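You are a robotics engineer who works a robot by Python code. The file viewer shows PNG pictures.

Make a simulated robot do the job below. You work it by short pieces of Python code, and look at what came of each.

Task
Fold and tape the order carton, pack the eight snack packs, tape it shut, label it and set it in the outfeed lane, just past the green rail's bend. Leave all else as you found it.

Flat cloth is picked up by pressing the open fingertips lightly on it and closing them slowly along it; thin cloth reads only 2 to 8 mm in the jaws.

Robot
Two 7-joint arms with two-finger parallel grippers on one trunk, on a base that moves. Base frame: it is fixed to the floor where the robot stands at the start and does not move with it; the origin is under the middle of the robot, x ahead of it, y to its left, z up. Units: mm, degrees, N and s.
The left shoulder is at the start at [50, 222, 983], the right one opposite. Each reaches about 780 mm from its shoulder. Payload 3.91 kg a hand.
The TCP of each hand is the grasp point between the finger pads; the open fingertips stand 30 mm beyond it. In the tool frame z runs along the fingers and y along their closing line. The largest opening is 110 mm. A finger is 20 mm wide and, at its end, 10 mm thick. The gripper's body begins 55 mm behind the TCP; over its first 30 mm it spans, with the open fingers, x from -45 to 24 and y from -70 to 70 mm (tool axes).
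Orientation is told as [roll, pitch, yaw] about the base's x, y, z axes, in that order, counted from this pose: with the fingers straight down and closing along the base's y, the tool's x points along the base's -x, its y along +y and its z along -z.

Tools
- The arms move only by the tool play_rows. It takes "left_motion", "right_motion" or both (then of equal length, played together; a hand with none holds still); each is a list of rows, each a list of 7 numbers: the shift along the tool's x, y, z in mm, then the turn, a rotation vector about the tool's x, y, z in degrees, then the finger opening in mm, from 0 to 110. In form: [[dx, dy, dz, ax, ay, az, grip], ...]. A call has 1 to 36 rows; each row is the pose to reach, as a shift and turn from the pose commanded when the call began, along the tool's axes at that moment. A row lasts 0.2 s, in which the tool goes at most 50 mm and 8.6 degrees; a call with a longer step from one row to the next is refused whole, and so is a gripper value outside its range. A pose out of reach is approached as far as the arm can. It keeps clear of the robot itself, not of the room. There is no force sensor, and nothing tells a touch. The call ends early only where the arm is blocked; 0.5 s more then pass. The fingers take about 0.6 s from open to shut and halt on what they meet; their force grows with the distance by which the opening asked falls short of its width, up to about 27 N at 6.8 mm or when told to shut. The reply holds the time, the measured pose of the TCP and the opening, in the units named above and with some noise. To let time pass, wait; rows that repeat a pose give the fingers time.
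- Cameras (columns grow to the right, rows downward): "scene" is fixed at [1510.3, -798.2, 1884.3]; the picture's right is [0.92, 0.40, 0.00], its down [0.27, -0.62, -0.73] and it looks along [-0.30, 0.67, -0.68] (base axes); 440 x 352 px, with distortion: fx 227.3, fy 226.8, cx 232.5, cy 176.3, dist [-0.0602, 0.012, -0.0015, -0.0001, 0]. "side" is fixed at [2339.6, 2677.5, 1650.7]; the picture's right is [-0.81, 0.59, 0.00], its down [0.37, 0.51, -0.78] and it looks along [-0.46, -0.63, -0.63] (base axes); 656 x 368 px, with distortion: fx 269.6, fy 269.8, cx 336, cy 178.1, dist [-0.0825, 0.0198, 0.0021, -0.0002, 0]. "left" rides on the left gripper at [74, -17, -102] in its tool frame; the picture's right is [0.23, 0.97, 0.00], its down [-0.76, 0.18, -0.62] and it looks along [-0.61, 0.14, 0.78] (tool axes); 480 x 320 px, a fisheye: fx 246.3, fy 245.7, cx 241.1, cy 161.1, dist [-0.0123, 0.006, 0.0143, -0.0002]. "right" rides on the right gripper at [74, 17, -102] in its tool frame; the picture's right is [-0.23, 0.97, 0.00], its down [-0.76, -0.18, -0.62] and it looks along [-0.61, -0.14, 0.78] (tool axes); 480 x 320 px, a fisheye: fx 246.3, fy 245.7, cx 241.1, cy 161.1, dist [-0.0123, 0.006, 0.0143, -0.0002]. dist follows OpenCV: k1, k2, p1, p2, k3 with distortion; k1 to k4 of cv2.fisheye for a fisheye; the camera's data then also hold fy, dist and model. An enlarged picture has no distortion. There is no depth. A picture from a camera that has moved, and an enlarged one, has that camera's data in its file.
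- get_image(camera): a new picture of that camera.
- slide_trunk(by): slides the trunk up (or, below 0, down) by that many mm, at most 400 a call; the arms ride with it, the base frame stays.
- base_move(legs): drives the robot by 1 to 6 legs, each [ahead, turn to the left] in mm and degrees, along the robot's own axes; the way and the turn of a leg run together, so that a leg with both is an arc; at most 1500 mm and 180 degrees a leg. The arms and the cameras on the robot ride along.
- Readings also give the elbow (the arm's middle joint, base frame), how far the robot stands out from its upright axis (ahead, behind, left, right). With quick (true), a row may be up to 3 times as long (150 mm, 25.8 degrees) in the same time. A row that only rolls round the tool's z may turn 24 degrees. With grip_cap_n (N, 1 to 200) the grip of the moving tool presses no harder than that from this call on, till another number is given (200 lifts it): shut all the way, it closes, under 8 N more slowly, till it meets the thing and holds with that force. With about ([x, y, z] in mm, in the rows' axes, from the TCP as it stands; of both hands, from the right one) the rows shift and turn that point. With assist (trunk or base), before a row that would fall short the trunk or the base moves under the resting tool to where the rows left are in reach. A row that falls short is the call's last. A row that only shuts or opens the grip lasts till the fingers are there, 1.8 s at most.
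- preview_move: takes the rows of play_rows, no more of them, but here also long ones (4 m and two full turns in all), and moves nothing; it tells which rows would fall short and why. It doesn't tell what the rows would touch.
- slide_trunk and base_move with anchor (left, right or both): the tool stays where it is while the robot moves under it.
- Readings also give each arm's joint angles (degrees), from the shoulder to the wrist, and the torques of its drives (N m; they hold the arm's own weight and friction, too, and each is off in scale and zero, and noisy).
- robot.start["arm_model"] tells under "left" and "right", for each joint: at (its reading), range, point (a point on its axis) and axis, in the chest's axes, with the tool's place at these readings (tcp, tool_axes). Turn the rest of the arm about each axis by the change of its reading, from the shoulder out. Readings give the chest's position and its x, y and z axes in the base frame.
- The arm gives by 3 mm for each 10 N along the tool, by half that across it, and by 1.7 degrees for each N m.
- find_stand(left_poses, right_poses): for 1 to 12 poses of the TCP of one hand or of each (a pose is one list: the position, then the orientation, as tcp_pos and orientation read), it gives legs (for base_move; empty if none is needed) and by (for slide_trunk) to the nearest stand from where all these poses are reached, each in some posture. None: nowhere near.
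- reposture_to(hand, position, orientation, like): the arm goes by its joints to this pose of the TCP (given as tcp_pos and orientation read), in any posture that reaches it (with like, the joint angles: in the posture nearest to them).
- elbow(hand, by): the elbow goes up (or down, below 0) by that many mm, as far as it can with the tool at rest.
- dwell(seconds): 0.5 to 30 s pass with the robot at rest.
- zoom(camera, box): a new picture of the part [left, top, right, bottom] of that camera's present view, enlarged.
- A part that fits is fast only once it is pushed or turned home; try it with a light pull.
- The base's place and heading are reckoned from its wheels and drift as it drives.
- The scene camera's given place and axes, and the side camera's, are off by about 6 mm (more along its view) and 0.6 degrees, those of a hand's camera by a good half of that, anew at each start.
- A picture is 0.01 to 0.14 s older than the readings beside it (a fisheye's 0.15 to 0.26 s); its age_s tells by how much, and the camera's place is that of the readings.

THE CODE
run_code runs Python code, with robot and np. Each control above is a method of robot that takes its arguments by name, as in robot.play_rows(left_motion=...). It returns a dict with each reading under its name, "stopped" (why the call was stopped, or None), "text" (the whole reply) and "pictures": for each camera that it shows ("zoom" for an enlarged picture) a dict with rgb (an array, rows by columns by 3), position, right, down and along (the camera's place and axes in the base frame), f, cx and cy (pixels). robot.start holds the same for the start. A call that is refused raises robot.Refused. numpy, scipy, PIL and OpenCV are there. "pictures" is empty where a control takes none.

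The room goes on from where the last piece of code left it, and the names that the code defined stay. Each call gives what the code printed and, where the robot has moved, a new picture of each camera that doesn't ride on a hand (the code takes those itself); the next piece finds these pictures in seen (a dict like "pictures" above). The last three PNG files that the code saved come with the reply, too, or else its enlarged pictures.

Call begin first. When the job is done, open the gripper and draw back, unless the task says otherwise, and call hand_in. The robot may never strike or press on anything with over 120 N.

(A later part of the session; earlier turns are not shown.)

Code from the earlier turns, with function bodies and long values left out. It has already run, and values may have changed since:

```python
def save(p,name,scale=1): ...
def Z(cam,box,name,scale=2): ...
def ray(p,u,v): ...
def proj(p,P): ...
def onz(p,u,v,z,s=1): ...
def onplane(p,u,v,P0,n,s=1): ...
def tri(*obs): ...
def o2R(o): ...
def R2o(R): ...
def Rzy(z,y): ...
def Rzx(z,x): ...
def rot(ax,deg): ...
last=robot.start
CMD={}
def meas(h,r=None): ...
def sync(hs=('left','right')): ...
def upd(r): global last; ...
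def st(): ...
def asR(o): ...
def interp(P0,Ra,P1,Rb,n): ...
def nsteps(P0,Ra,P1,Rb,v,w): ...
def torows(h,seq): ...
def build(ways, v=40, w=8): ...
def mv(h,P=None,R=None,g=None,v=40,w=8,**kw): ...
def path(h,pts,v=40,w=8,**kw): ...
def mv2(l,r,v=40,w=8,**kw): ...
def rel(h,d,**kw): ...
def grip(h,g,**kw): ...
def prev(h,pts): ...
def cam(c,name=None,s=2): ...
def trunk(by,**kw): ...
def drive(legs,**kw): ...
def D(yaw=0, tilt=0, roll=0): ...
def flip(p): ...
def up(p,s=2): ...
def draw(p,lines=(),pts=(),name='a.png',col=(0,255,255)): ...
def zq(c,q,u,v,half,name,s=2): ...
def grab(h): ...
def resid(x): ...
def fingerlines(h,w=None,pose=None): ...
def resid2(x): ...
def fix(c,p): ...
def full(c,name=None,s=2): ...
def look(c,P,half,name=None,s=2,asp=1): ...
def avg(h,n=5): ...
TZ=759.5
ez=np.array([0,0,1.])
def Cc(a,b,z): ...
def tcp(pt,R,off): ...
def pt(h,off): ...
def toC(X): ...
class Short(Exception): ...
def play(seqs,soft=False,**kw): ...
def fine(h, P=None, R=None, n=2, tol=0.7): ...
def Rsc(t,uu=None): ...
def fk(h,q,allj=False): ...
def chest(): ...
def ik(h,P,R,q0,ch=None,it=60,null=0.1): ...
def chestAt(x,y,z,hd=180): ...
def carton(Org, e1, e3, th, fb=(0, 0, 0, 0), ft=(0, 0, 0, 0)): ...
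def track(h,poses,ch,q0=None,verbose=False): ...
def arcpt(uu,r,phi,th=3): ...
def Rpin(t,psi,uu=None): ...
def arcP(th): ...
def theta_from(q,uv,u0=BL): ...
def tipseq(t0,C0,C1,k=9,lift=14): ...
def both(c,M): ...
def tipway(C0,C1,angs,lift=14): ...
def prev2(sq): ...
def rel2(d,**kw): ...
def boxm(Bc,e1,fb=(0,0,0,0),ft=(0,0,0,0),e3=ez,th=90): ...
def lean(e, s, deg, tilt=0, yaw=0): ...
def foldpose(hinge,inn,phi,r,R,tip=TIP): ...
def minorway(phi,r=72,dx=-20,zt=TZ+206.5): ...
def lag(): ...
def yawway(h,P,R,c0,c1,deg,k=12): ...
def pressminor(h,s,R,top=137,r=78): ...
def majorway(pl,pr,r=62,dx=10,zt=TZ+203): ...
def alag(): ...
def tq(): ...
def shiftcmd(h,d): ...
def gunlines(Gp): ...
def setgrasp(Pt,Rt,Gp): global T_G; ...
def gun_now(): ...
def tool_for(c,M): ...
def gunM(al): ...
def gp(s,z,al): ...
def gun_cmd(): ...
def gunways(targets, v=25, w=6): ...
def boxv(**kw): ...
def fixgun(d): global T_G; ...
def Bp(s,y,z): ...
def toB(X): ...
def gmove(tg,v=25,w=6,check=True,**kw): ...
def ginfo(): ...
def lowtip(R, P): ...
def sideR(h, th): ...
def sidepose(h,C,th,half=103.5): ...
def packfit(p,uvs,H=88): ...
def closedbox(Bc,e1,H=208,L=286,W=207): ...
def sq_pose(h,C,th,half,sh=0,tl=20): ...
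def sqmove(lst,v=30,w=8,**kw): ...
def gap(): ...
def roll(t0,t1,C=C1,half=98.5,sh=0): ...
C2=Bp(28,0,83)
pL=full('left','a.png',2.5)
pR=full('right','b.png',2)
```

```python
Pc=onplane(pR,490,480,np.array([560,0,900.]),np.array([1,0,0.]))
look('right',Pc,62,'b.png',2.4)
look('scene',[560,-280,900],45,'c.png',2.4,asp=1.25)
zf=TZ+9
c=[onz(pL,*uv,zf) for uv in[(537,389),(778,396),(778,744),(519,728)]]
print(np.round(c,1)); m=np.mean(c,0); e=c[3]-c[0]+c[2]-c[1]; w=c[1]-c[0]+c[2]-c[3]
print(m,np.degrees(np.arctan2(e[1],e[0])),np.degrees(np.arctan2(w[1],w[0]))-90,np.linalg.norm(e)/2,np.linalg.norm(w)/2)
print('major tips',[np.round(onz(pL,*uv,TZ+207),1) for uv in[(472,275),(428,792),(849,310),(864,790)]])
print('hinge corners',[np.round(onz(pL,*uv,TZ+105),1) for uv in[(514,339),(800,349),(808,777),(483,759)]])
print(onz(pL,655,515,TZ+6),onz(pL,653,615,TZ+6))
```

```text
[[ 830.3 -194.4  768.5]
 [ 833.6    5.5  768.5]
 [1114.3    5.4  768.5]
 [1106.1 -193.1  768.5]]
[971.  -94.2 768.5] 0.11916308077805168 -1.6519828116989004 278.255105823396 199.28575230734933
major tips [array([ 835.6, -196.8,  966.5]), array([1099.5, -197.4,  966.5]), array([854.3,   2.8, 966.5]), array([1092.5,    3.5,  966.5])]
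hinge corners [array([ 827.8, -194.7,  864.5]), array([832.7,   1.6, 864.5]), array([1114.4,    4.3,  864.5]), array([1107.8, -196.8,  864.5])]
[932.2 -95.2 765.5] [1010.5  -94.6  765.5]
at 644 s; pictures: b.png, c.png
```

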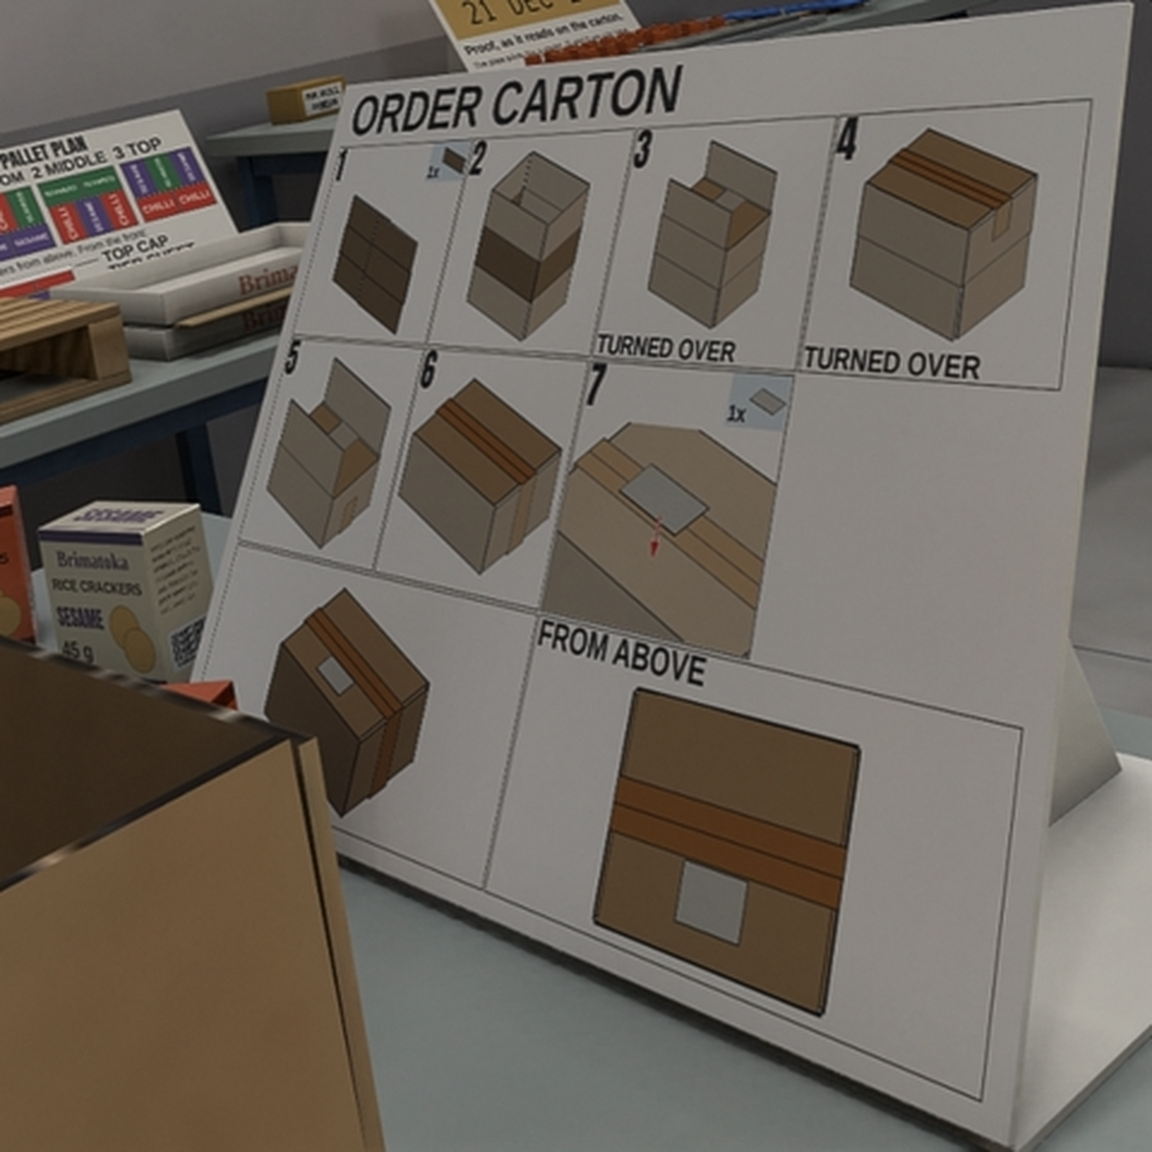

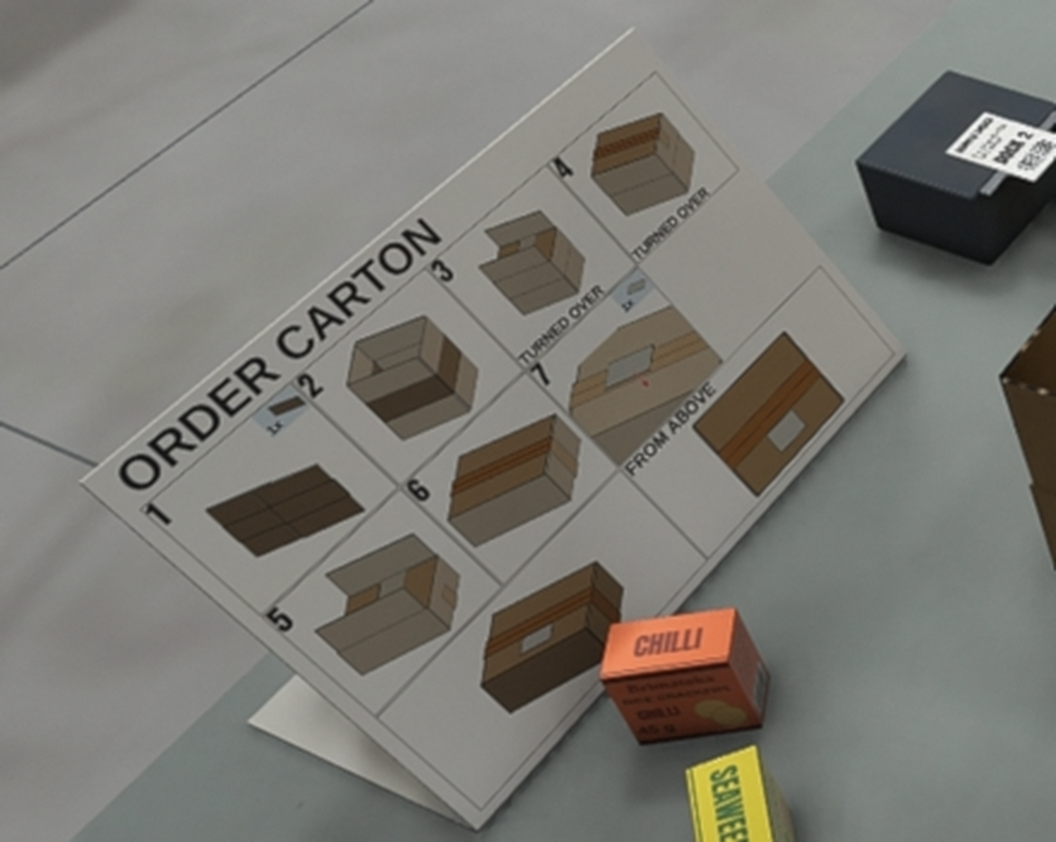

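```python
mv2(([1000,-430,1130],D(15,25),110),([1150,250,1100],D(0,20),110))
drive([[75,0]]); 
mv('left',[830,-520,1080],D(15,15)); upd(robot.dwell(seconds=.5)); st()
s2=full('left','a.png',2.5)
# gripper body width from the picture
P,R=meas('left')
for uv in[(180,107),(1111,225),(225,232),(1040,350)]:
    for nm,P0,nn in(('z-55',P+R@[0,0,-55],R[:,2]),('x24',P+R@[24,0,0],R[:,0])):
        print(uv,nm,np.round(R.T@(onplane(s2,*uv,P0,nn)-P),1))
```

```text
[1350.0, -86.5, -180.0]
left [ 830.9 -518.5 1080.8] [   0.1  -15.4 -165.4] w 110.1 q [ 111.4   63.5 -103.7   80.8   90.4  -83.8   31.1] elb [1157.5 -569.  1226.7]
right [1074.   250.8 1100.5] [   0.2  -20.  -180. ] w 109.5 q [ 82.6 104.5 -53.5 143.8 101.8 -90.4  41.6] elb [1353.1  429.2 1192.2]
t 650.0 base [1349.5, -86.5, -180.0] chest [1346.1, -87.5, 1175.0] trunk [-417.0, 65.0] out [552.0, 293.0, 541.0, 582.0]
(180, 107) z-55 [-12.6  94.1 -55. ]
(180, 107) x24 [ 24.   47.6 -71.6]
(1111, 225) z-55 [-11.2 -77.9 -55. ]
(1111, 225) x24 [ 24.  -50.3 -71.3]
(225, 232) z-55 [ 26.8  45.  -55. ]
(225, 232) x24 [ 24.   48.6 -52.6]
(1040, 350) z-55 [ 24.8 -50.5 -55. ]
(1040, 350) x24 [ 24.  -51.1 -54.4]
at 650 s; pictures: scene, side, a.png
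```

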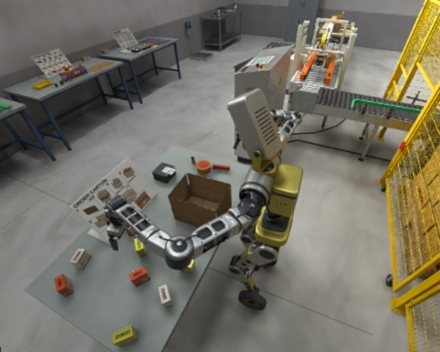

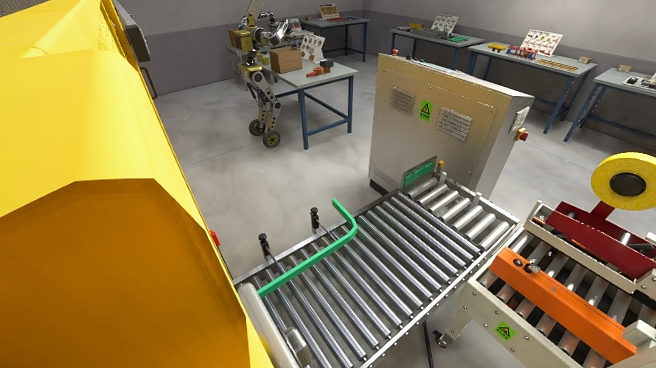

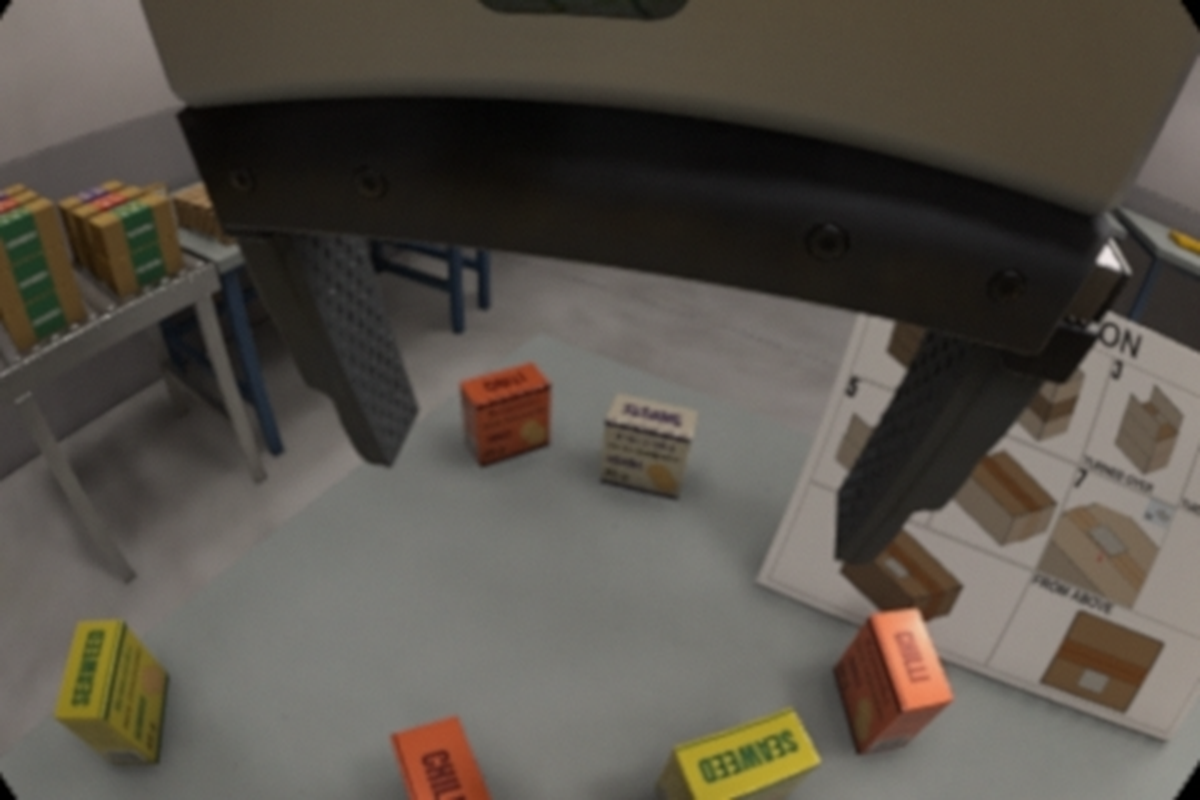

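```python
for H in (80,85):
  for nm,uvs in dict(chilli3=[(460,381),(530,363),(551,383),(475,406)],sesame2=[(617,395),(697,409),(695,440),(606,423)],chilli2=[(870,615),(917,608),(953,701),(903,714)],sw_far=[(80,622),(123,620),(106,718),(56,719)],sw_mid=[(673,748),(792,708),(821,762),(697,806)]).items():
    print(H,nm,packfit(s2,uvs,H))
print('bottoms chilli2',onz(s2,861,754,TZ),onz(s2,836,671,TZ),'top',[onz(s2,903,714,TZ+H) for H in(80,85)],[onz(s2,870,615,TZ+H) for H in(80,85)])
print('sesame2 bottom',onz(s2,602,484,TZ),onz(s2,678,499,TZ),'top',[onz(s2,606,423,TZ+H) for H in(80,85)],[onz(s2,695,440,TZ+H) for H in(80,85)])
print('card bottom',onz(s2,757,582,TZ),onz(s2,1166,744,TZ),'table corner',onz(s2,541,335,TZ))
print('conv leg',onz(s2,130,580,0),onz(s2,260,482,0),onz(s2,277,453,0))
```

```text
80 chilli3 (array([ 556.1, -737.5,  839.5]), np.float64(-31.5), array([70.6, 38.3]))
80 sesame2 (array([ 530.3, -606.1,  839.5]), np.float64(-75.1), array([71.7, 41.4]))
80 chilli2 (array([ 671.7, -364.7,  839.5]), np.float64(29.1), array([73.5, 38.3]))
80 sw_far (array([ 951.6, -795.7,  839.5]), np.float64(44.9), array([72.2, 37.4]))
80 sw_mid (array([ 773.1, -444.5,  839.5]), np.float64(-46.7), array([72.9, 36.1]))
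85 chilli3 (array([ 561.9, -733.4,  844.5]), np.float64(-31.5), array([69.4, 37.7]))
85 sesame2 (array([ 536.5, -604.1,  844.5]), np.float64(-75.1), array([70.6, 40.7]))
85 chilli2 (array([ 675.6, -366.5,  844.5]), np.float64(29.1), array([72.3, 37.7]))
85 sw_far (array([ 951.1, -790.7,  844.5]), np.float64(44.9), array([71. , 36.8]))
85 sw_mid (array([ 775.5, -445.1,  844.5]), np.float64(-46.7), array([71.8, 35.5]))
bottoms chilli2 [ 705.1 -358.3  759.5] [ 644.4 -393.8  759.5] top [array([ 714.1, -363.3,  839.5]), array([ 717.4, -365.2,  844.5])] [array([ 649.2, -398.6,  839.5]), array([ 653.5, -400. ,  844.5])]
sesame2 bottom [ 548.7 -638.9  759.5] [ 531.3 -570.9  759.5] top [array([ 559.3, -636.2,  839.5]), array([ 565. , -633.7,  844.5])] [array([ 541.2, -565. ,  839.5]), array([ 547.3, -563.7,  844.5])]
card bottom [ 588.5 -477.2  759.5] [617.2 -63.4 759.5] table corner [ 353.8 -822.7  759.5]
conv leg [  816.4 -1777.9     0. ] [  349.7 -1748.6     0. ] [  237.7 -1801.9     0. ]
at 650 s; pictures: none, as the robot has not moved
```

```python
from scipy.optimize import minimize
PK=[74,37.5,76]
def packpts(x,y,a,dims=None,z0=TZ):
    L,W,H=dims or PK; e=np.array([np.cos(np.radians(a)),np.sin(np.radians(a)),0]); f=np.cross(ez,e); c=np.array([x,y,z0])
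    return np.array([c+e*i*L/2+f*j*W/2+ez*k*H for k in(0,1) for i,j in((1,1),(1,-1),(-1,-1),(-1,1))])
def packlines(*a,**k):
    p=packpts(*a,**k); return [p[[0,1,2,3,0]],p[[4,5,6,7,4]]]+[p[[i,i+4]] for i in range(4)]
mv('left',[1020,-448,960],D(-84.5,0),110); upd(robot.dwell(seconds=.5))
w1=look('left',[1040,-448,TZ+50],60,None,1.5)
mv('left',[985,-470,960],D(-10,-5),110); upd(robot.dwell(seconds=.5))
w2=look('left',[1040,-448,TZ+50],60,None,1.5)
draw(w1,packlines(1040,-448,5.5),name='a.png'); draw(w2,packlines(1040,-448,5.5),name='b.png'); st()
```

```text
left [ 983.7 -471.2  960.1] [  0.    4.9 169.8] w 110.1 q [  96.8   79.1 -102.6  110.4   90.9  -88.6   20.7] elb [1221.3 -597.3 1179.5]
right [1074.   250.8 1100.5] [   0.2  -20.  -180. ] w 109.5 q [ 82.7 104.5 -53.4 143.7 101.9 -90.5  41.6] elb [1351.2  431.5 1192.5]
t 656.4 base [1349.5, -86.5, -180.0] chest [1347.9, -86.9, 1175.0] trunk [-417.0, 66.0] out [430.0, 293.0, 573.0, 582.0]
at 656 s; pictures: scene, side, a.png, b.png
```

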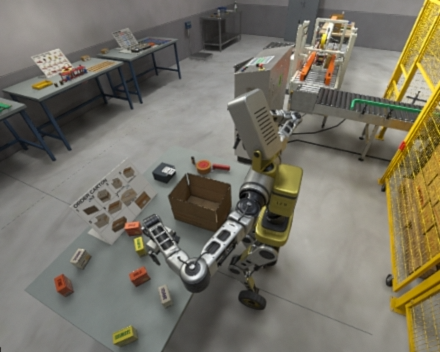

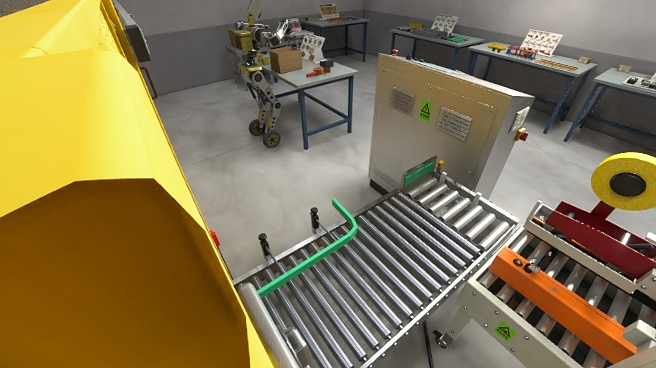

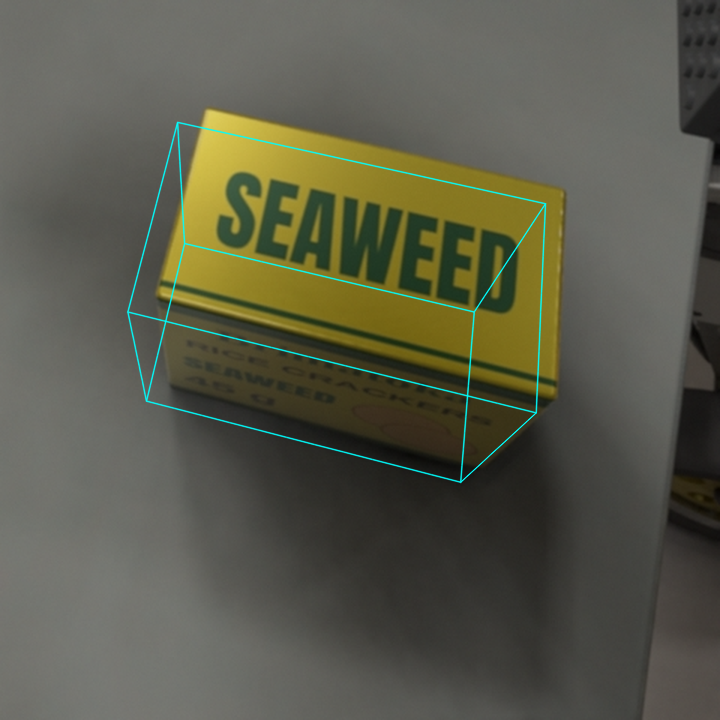

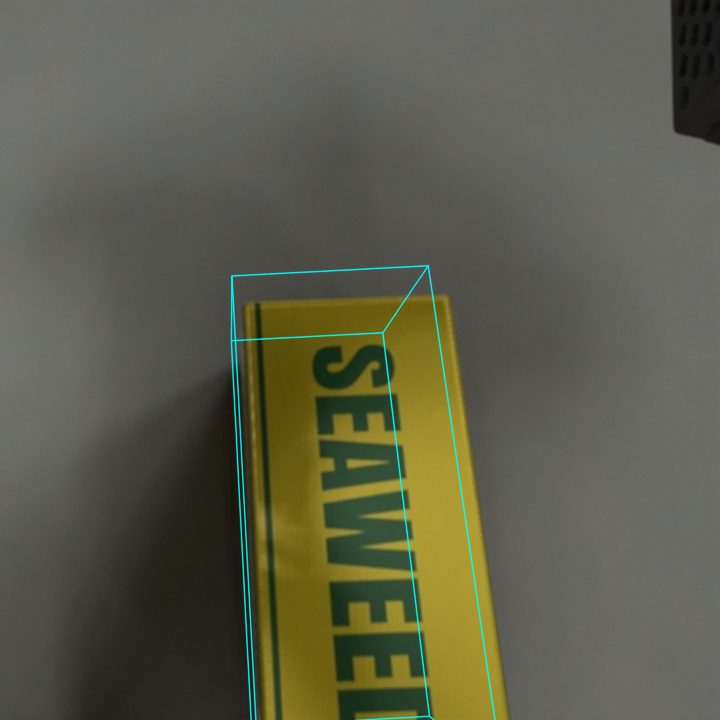

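```python
print(tri((w1,206,108),(w2,448,295)),tri((w1,157,295),(w2,243,302)),onz(w1,170,387,TZ),onz(w1,478,466,TZ))
for H in (76,80,84): print(H,packfit(w1,[(206,108),(566,189),(557,399),(157,295)],H),onz(w1,157,295,TZ+H))
```

```text
(array([1007. , -430.1,  840. ]), [0.4, 0.4]) (array([1010.6, -467.8,  843.5]), [0.4, 0.4]) [1009.4 -465.7  759.5] [1081.9 -458.7  759.5]
76 (array([1043.9, -443.9,  835.5]), np.float64(4.9), array([72.9, 38. ])) [1009.1 -465.8  835.5]
80 (array([1043.8, -445.2,  839.5]), np.float64(4.9), array([71.6, 37.3])) [1009.6 -466.8  839.5]
84 (array([1043.7, -446.6,  843.5]), np.float64(4.9), array([70.3, 36.6])) [1010.2 -467.7  843.5]
at 656 s; pictures: none, as the robot has not moved
```

```python
PK=[72,37.5,79]
BC=np.array([972,-95.,TZ]); pa=np.radians(0.1); pull=np.array([np.cos(pa),np.sin(pa),0]); side=np.cross(ez,pull)
GP=np.array([0,0,15.]); GZ=PK[2]-20
def pickpose(x,y,yaw,tl,dz=0): R=D(yaw,tl); return (np.array([x,y,TZ+GZ+dz])-R@GP,R)
def slotpose(s,y,tl,dz=0):
    R=D(np.degrees(pa)+(-90 if y>0 else 90),tl); return (Bp(s,y,GZ+9+dz)-R@GP,R)
def dense(ps,k=6):
    o=[ps[0]]
    for a,b in zip(ps[:-1],ps[1:]): o+=interp(a[0],a[1],b[0],b[1],k)
    return o
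for s in(-64,64):
    for y,tl in((64.5,20),(21.5,0),(-21.5,0),(-64.5,20)):
        ps=[CMD['left'],(np.array([950,-300,1090.]),D(0,0)),slotpose(s,y,tl,230),slotpose(s,y,tl)]
        w,o=track('left',dense(ps),chest()); print(s,y,w,np.round(o[-7]),np.round(o[-1]))
def pick(h,x,y,yaw,tl,g0=100):
    mv(h,*pickpose(x,y,yaw,tl,75),g0)
    P,R=pickpose(x,y,yaw,tl); mv(h,P+[0,0,35],v=20); e=np.clip(CMD[h][0]-meas(h)[0],-3,3); mv(h,P+e,v=12)
    print('at',meas(h)[0]-P)
    grip(h,0,grip_cap_n=12); upd(robot.dwell(seconds=.5)); print('width',last[h+'_width'],'off',meas(h)[0]-P)
    return meas(h)[0]-P
```

```text
-64 64.5 [ 0.  20.6] [ 98.  15. -86.  88. 103. -77. -17.] [ 69.  13. -90.  82.  78. -63. -23.]
-64 21.5 [ 0.  20.6] [108.  10. -97.  83. 108. -88. -18.] [  77.    8. -100.   79.   79.  -76.  -17.]
-64 -21.5 [0.  9.1] [ 117.   16. -109.   89.  116.  -80.  157.] [ 76.  16. -98.  85.  77. -77. 161.]
-64 -64.5 [0.  7.1] [ 122.    8. -117.   86.  116.  -91.  156.] [  79.   10. -106.   80.   76.  -90.  164.]
64 64.5 [ 0.  20.6] [102.  19. -86. 116. 101. -72.   8.] [ 67.  19. -98. 110.  63. -64.   4.]
64 21.5 [ 0.  20.6] [112.  14. -94. 111. 111. -84.   6.] [  77.   12. -106.  107.   72.  -77.    9.]
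64 -21.5 [79.4  0. ] [ 141.   13. -122.  118.  133.  -60.  167.] [ 124.  -22. -147.  114.  130.  -12.  171.]
64 -64.5 [65.8  0. ] [ 143.    5. -124.  114.  133.  -74.  168.] [ 122.  -23. -147.  109.  127.  -35.  172.]
at 656 s; pictures: none, as the robot has not moved
```

```python
off=pick('left',1043.8,-445,-85.1,0)
rel('left',[0,0,30],v=15); rel('left',[0,0,200],v=45)
mv('left',*slotpose(-64,21.5,0,215)); upd(robot.dwell(seconds=.5)); st()
def innerlines(H=(9,105,207),L=281,W=199):
    c=[(L/2,W/2),(L/2,-W/2),(-L/2,-W/2),(-L/2,W/2),(L/2,W/2)]
    return [[Bp(a,b,z) for a,b in c] for z in H]
p=full('left'); X=Bp(-64,21.5,9); draw(p,innerlines()+packlines(X[0],X[1],0,z0=X[2]),name='a.png')
look('scene',Bp(0,0,180),45,'c.png',2,asp=1.25)
```

```text
at [ 2.3 -0.3  0.3]
left width 74.6
width 74.6 off [ 1.7 -0.1 -0.4]
left [ 905.5  -73.4 1059.3] [ 0.   0.1 90.1] w 74.6 q [ 96.9   9.9 -85.5  83.6  96.1 -96.4 -15.9] elb [1006.9 -340.  1213. ]
right [1073.4  249.9 1099.7] [   0.2  -20.  -180. ] w 109.5 q [ 84.4 104.4 -55.4 143.9 101.4 -90.6  41.7] elb [1350.4  429.8 1194. ]
t 668.6 base [1349.5, -86.5, -180.0] chest [1346.0, -87.0, 1176.0] trunk [-417.0, 66.0] out [497.0, 293.0, 311.0, 582.0]
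at 669 s; pictures: scene, side, a.png, c.png
```

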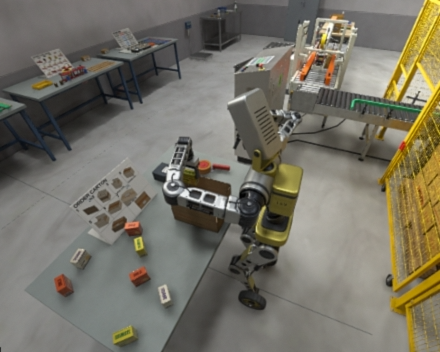

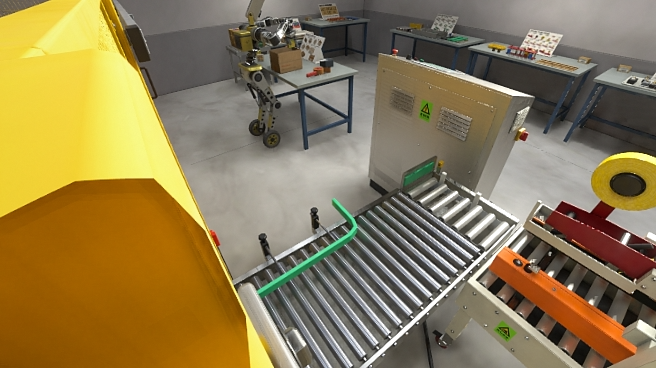

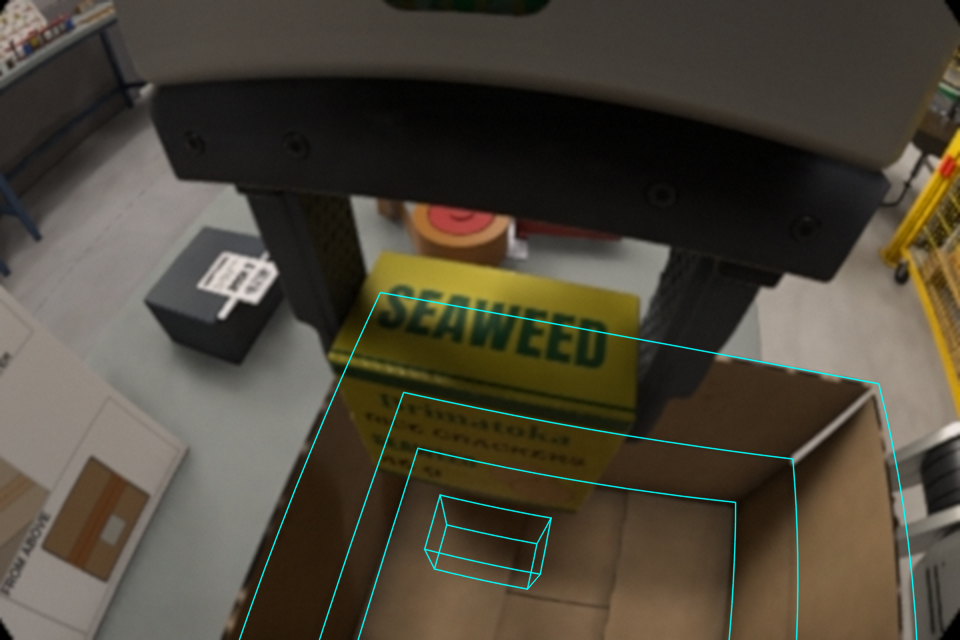

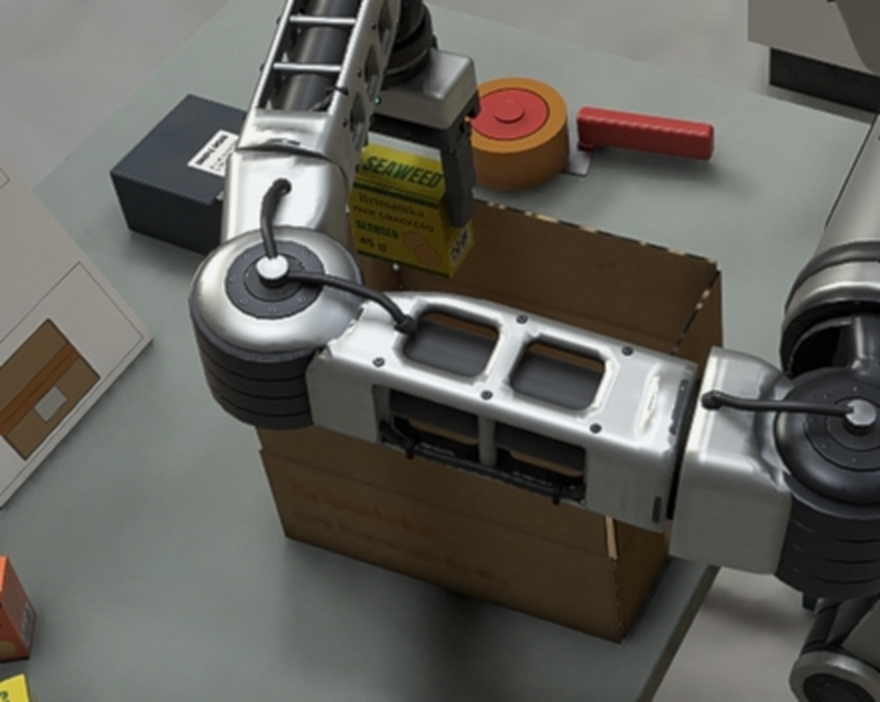

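```python
P,R=meas('left')
for uv,yy in[((383,251),1),((329,355),1),((384,478),1),((640,297),-1),((636,412),-1),((576,512),-1)]:
    print(uv,np.round(R.T@(onplane(p,*uv,P+R@[0,37.5*yy,0],R[:,1])-P),1), np.round(R.T@(onplane(p,*uv,P+R@[0,0,-5 if uv[1]<450 else 74],R[:,2])-P),1))
q=look('left',P+R@[0,0,20],100,None,2)
pp=np.array([P+R@[x,y,z] for z in(74,-5) for x,y in((18.7,37.3),(18.7,-37.3),(-18.7,-37.3),(-18.7,37.3))])
draw(q,[pp[[0,1,2,3,0]],pp[[4,5,6,7,4]]]+[pp[[i,i+4]] for i in range(4)],name='a.png')
```

```text
(383, 251) [-20.2  37.5   2.2] [-13.3  33.9  -5. ]
(329, 355) [17.5 37.5  0.8] [20.9 34.5 -5. ]
(384, 478) [17.7 37.5 84.9] [20.9 34.6 74. ]
(640, 297) [-29.7 -37.5  12.9] [-12.6 -33.   -5. ]
(636, 412) [  9.5 -37.5  12.8] [ 19.9 -33.   -5. ]
(576, 512) [ 11.5 -37.5  95.5] [ 18.3 -34.4  74. ]
at 669 s; pictures: a.png
```

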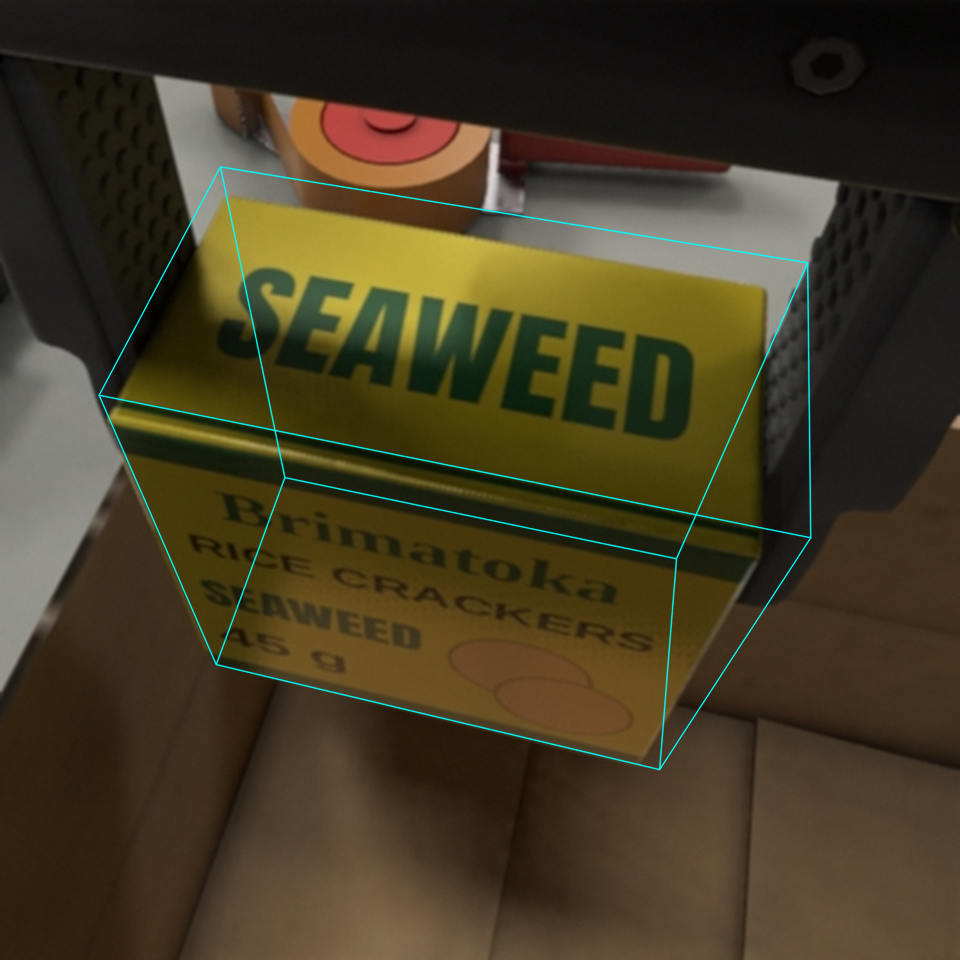

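```python
mv('left',*slotpose(-64,21.5,0,120),v=25); print(lag()['left'])
mv('left',*slotpose(-64,21.5,0,25),v=20); upd(robot.dwell(seconds=.5)); print(lag()['left'])
P0,R0_=slotpose(-64,21.5,0,0); e=np.clip(CMD['left'][0]-meas('left')[0],-3,3); e[2]=0
for dz in (16,12,8,4,1,-2):
    mv('left',P0+e+[0,0,dz],v=4); upd(robot.dwell(seconds=.5)); d=meas('left')[0]-P0; print(dz,d)
    if d[2]-dz>2: break
P,R=meas('left'); q=look('left',P+R@[0,0,20],100,None,2)
pp=np.array([P+R@[x,y,z] for z in(74,-5) for x,y in((18.7,37.3),(18.7,-37.3),(-18.7,-37.3),(-18.7,37.3))])
draw(q,[pp[[0,1,2,3,0]],pp[[4,5,6,7,4]]]+[pp[[i,i+4]] for i in range(4)]+[[P+R@[10,y,30],P+R@[10,y,-30]] for y in(-37.3,37.3)],name='a.png')
```

```text
[-0.4 -1.4 -0.7]
[-1.5 -0.1  0.4]
16 [ 1.6  0.1 15.5]
12 [ 1.3  1.5 11.3]
8 [ 0.5 -0.3  7.5]
4 [ 1.8 -0.3  4.5]
1 [ 2.9 -1.8  1.6]
-2 [ 1.3 -0.6 -1.4]
at 679 s; pictures: scene, side, a.png
```

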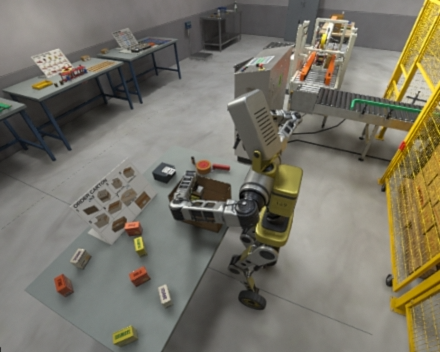

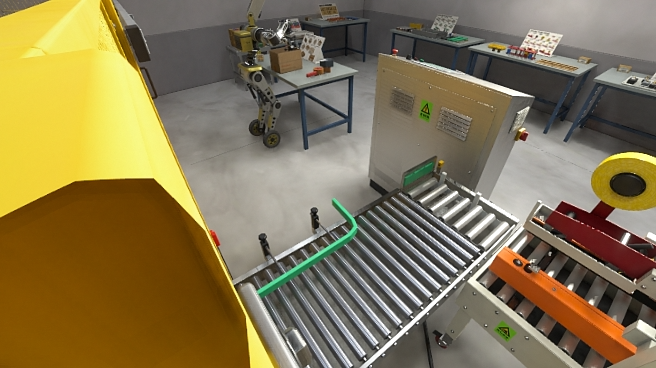

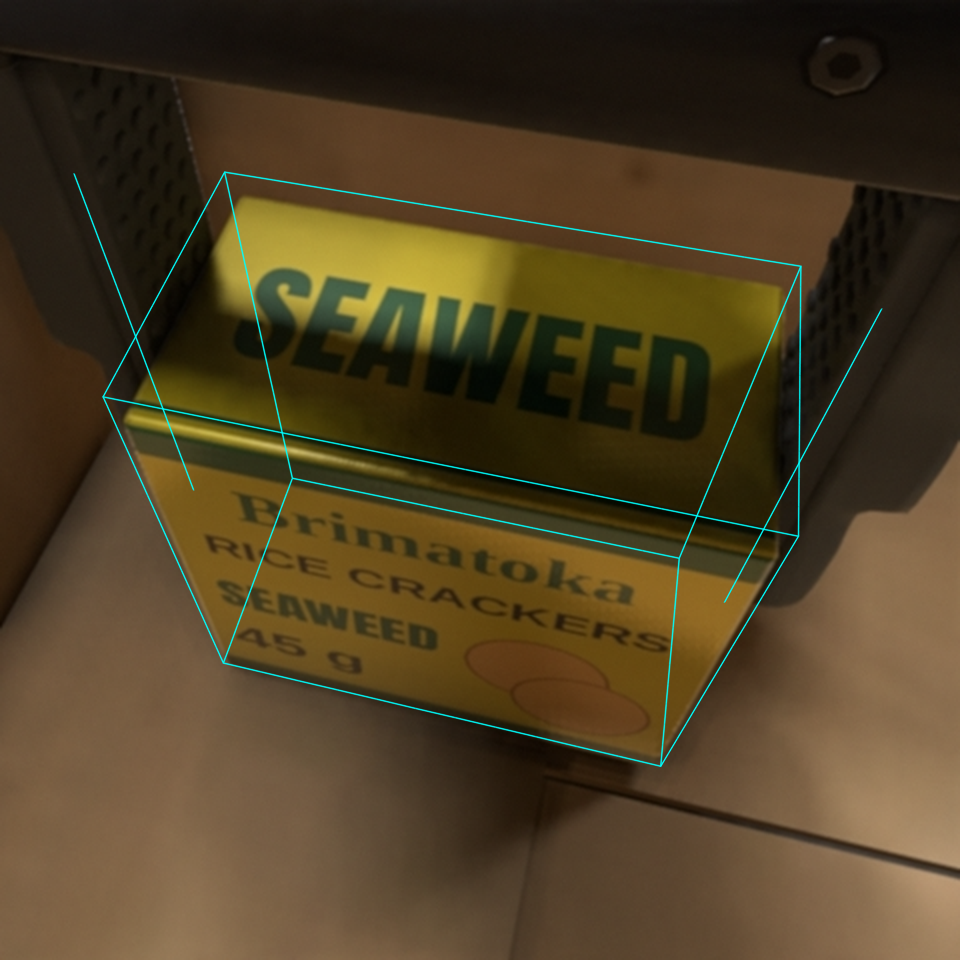

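```python
for dz in (-4,-6,-8):
    mv('left',P0+e+[0,0,dz],v=4); upd(robot.dwell(seconds=.5)); d=meas('left')[0]-P0; print(dz,d)
    if d[2]-dz>1.8: break
grip('left',90); upd(robot.dwell(seconds=.5))
rel('left',[0,0,45],v=15); upd(robot.dwell(seconds=.5))
X=Bp(-64,21.5,7); q=look('left',X+[0,0,40],110,None,2); draw(q,packlines(X[0],X[1],0,z0=X[2]),name='a.png')
mv('left',*slotpose(-64,21.5,0,200),v=35)
mv('left',[1000,-400,1060],D(0,0),100)
mv('left',*pickpose(1025,-602,45.8,0,110)); upd(robot.dwell(seconds=.5))
w1=look('left',[1025,-602,TZ+50],60,None,1.5); draw(w1,packlines(1025,-602,-44.2),name='b.png'); st()
```

```text
-4 [ 1.3 -1.5 -1.5]
left width 89.8
left [1023.3 -602.4  944.2] [   0.3    0.  -134.1] w 99.8 q [ 85.5  95.7 -92.8 101.2  88.9 -82.9  51.1] elb [1308.4 -606.1 1170.7]
right [1073.4  249.9 1099.7] [   0.2  -20.  -180. ] w 109.5 q [ 81.1 104.4 -51.1 143.3 102.7 -90.8  41.6] elb [1349.2  429.7 1192.9]
t 689.0 base [1349.5, -86.5, -180.0] chest [1347.0, -86.4, 1170.2] trunk [-417.0, 66.0] out [383.0, 293.0, 573.0, 582.0]
at 689 s; pictures: scene, side, a.png, b.png
```

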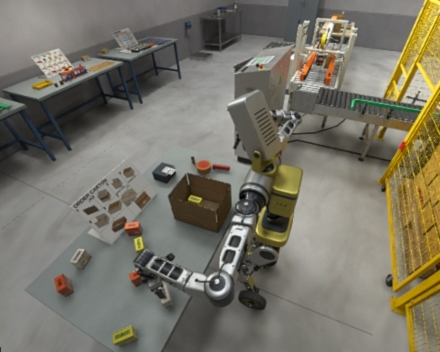

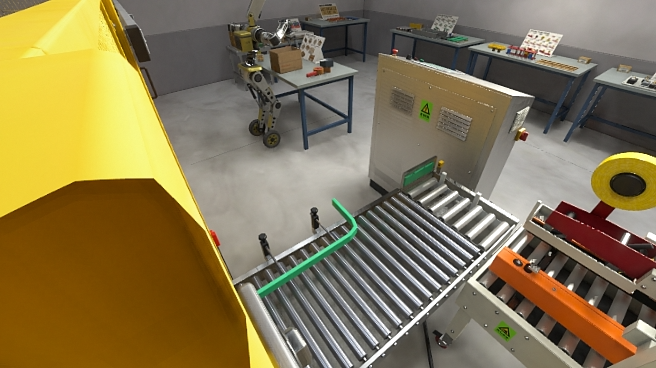

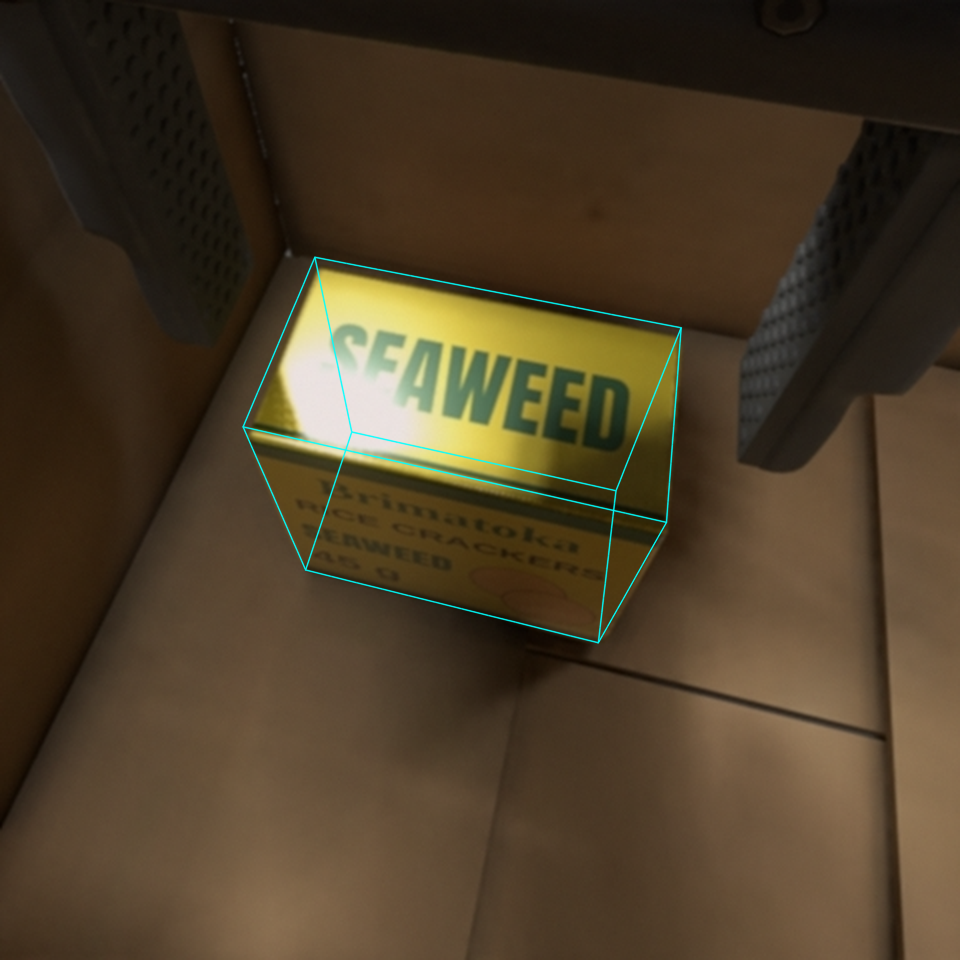

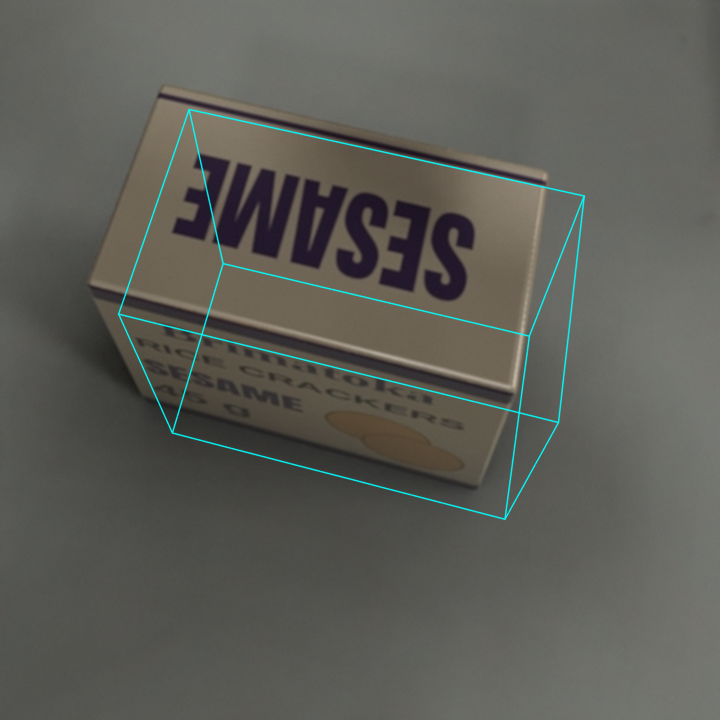

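```python
PK=[70.5,36,78]
def packfit2(p,uvs):
    m,a,d=packfit(p,uvs,80); print('pack',m,a,d); return m[0],m[1],a
def near(a,ref): return a+180*round((ref-a)/180)
def place(h,s,y,tl,via=None,name='a.png'):
    pts=([via] if via else [])+[slotpose(s,y,tl,215)]
    path(h,pts,v=40)
    mv(h,*slotpose(s,y,tl,105),v=30); P0,_=slotpose(s,y,tl,0)
    e=np.clip(CMD[h][0]-meas(h)[0],-3,3)*0.6; e[2]=0
    mv(h,P0+e+[0,0,20],v=15); print('low',meas(h)[0]-P0)
    for dz in (3,-3,-5):
        mv(h,P0+e+[0,0,dz],v=5); upd(robot.dwell(seconds=.5)); d=meas(h)[0]-P0; print(dz,d)
        if d[2]-dz>1.2 and dz<0: break
    grip(h,92); upd(robot.dwell(seconds=.5))
    rel(h,[0,0,50],v=15); rel(h,[0,0,50],v=30); upd(robot.dwell(seconds=.5))
    X=Bp(s,y,7); q=look(h,X+[0,0,40],110,None,1.5); draw(q,packlines(X[0],X[1],np.degrees(pa),z0=X[2]),name=name)
    mv(h,*slotpose(s,y,tl,200),v=35)
def hover(h,x,y,a,yaw,tl,name='b.png',via=None,dz=110):
    path(h,([via] if via else [])+[pickpose(x,y,yaw,tl,dz)+(100,)]); upd(robot.dwell(seconds=.5))
    w=look(h,[x,y,TZ+50],60,None,1.5); draw(w,packlines(x,y,a),name=name); return w
VIA=(np.array([960,-330,1065.]),D(0,0))
x,y,a=packfit2(w1,[(162,84),(549,171),(514,389),(90,283)])
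pick('left',x,y,near(a-90,45),0); rel('left',[0,0,30],v=15); rel('left',[0,0,200],v=45)
place('left',-64,-21.5,0,via=(np.array([950,-300,1075.]),D(55,0)))
w1=hover('left',864,-571,53.4,-36.6,20,via=VIA); st()
```

```text
pack [1027.6 -608.7  839.5] -44.7 [71.1 37.3]
at [-0.3 -2.5  0. ]
left width 74.8
width 74.8 off [-0.3 -1.8  0.4]
low [-0.3 -1.2 17.9]
3 [-2.1 -1.9  3.9]
-3 [ 0.7 -0.7 -0.8]
left width 91.9
left [ 869.4 -575.4  944.2] [  0.2 -20.2 143.4] w 99.7 q [ 70.2  75.5 -73.7  76.2  98.4 -69.9 -39.3] elb [1209.4 -591.9 1148.2]
right [1073.4  249.9 1099.7] [   0.2  -20.  -180. ] w 109.5 q [ 83.6 103.9 -53.1 143.3 102.5 -91.7  41.8] elb [1350.1  427.2 1188.4]
t 715.0 base [1349.5, -86.5, -180.0] chest [1346.7, -86.8, 1170.4] trunk [-413.0, 70.0] out [531.0, 293.0, 571.0, 583.0]
at 715 s; pictures: scene, side, a.png, b.png
```

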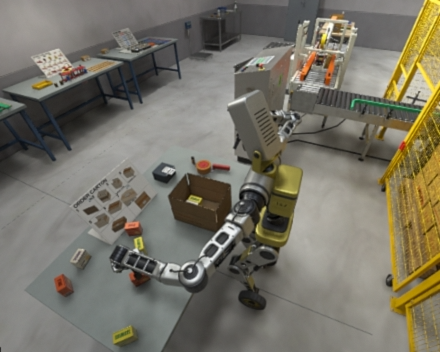

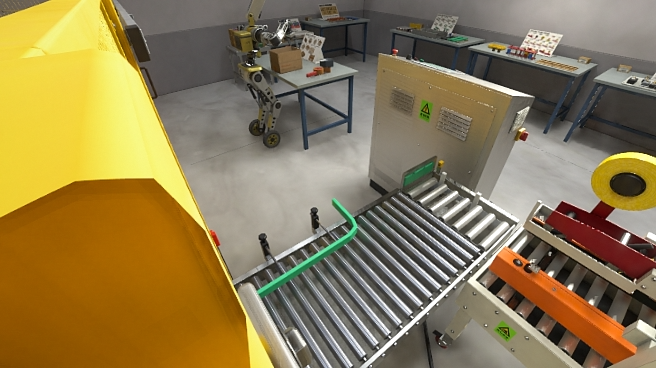

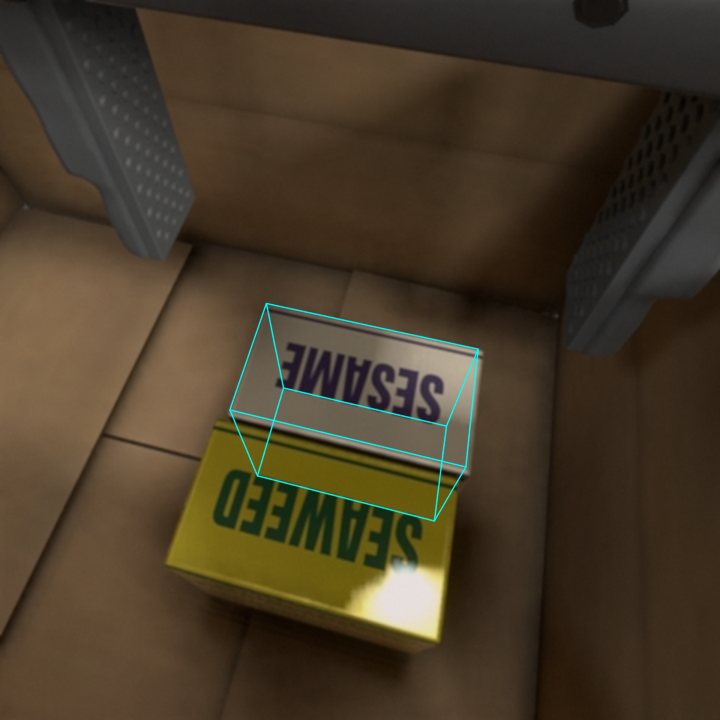

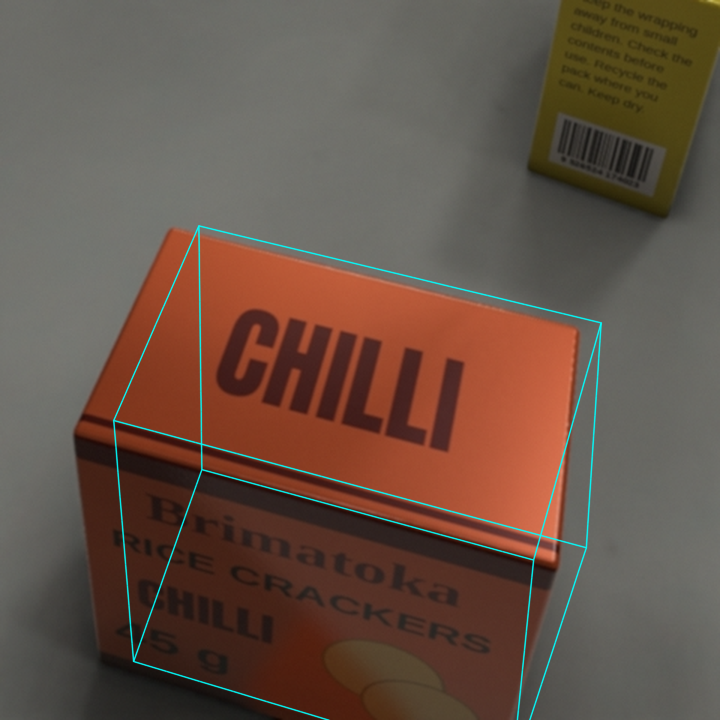

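```python
x,y,a=packfit2(w1,[(171,226),(580,327),(558,565),(74,428)])
pick('left',x,y,near(a-90,-36),20); rel('left',[0,0,30],v=15); rel('left',[0,0,200],v=45)
place('left',-64,-64,20,via=(np.array([930,-330,1075.]),D(30,20)))
w1=hover('left',775,-447,-46.7,43.3,20,via=(np.array([900,-330,1065.]),D(60,20))); st()
```

```text
pack [ 864.5 -576.2  839.5] 52.9 [71.  36.9]
at [ 1.4  0.2 -1.1]
left width 74.9
width 74.9 off [ 0.4 -0.  -2.3]
low [ 1.1 -0.1 20.2]
3 [-0.6  1.1  4.2]
note: left off by [0.  0.1 4.8]
-3 [-0.1  1.2  1.6]
left width 91.9
note: left off by [ 2.6 -3.9  3. ]
left [ 781.8 -447.4  945.7] [  -0.2  -20.2 -136.5] w 99.7 q [  98.1   46.9 -113.9   77.8   79.   -68.2   78.3] elb [1084.8 -516.5 1197.2]
right [1074.   250.6 1100.6] [   0.1  -20.  -180. ] w 109.5 q [ 87.1 103.9 -58.  143.8 100.9 -91.3  41.8] elb [1349.   425.3 1188.6]
t 740.3 base [1349.5, -86.5, -180.0] chest [1346.9, -87.4, 1177.8] trunk [-421.0, 61.0] out [623.0, 293.0, 496.0, 582.0]
at 740 s; pictures: scene, side, a.png, b.png
```

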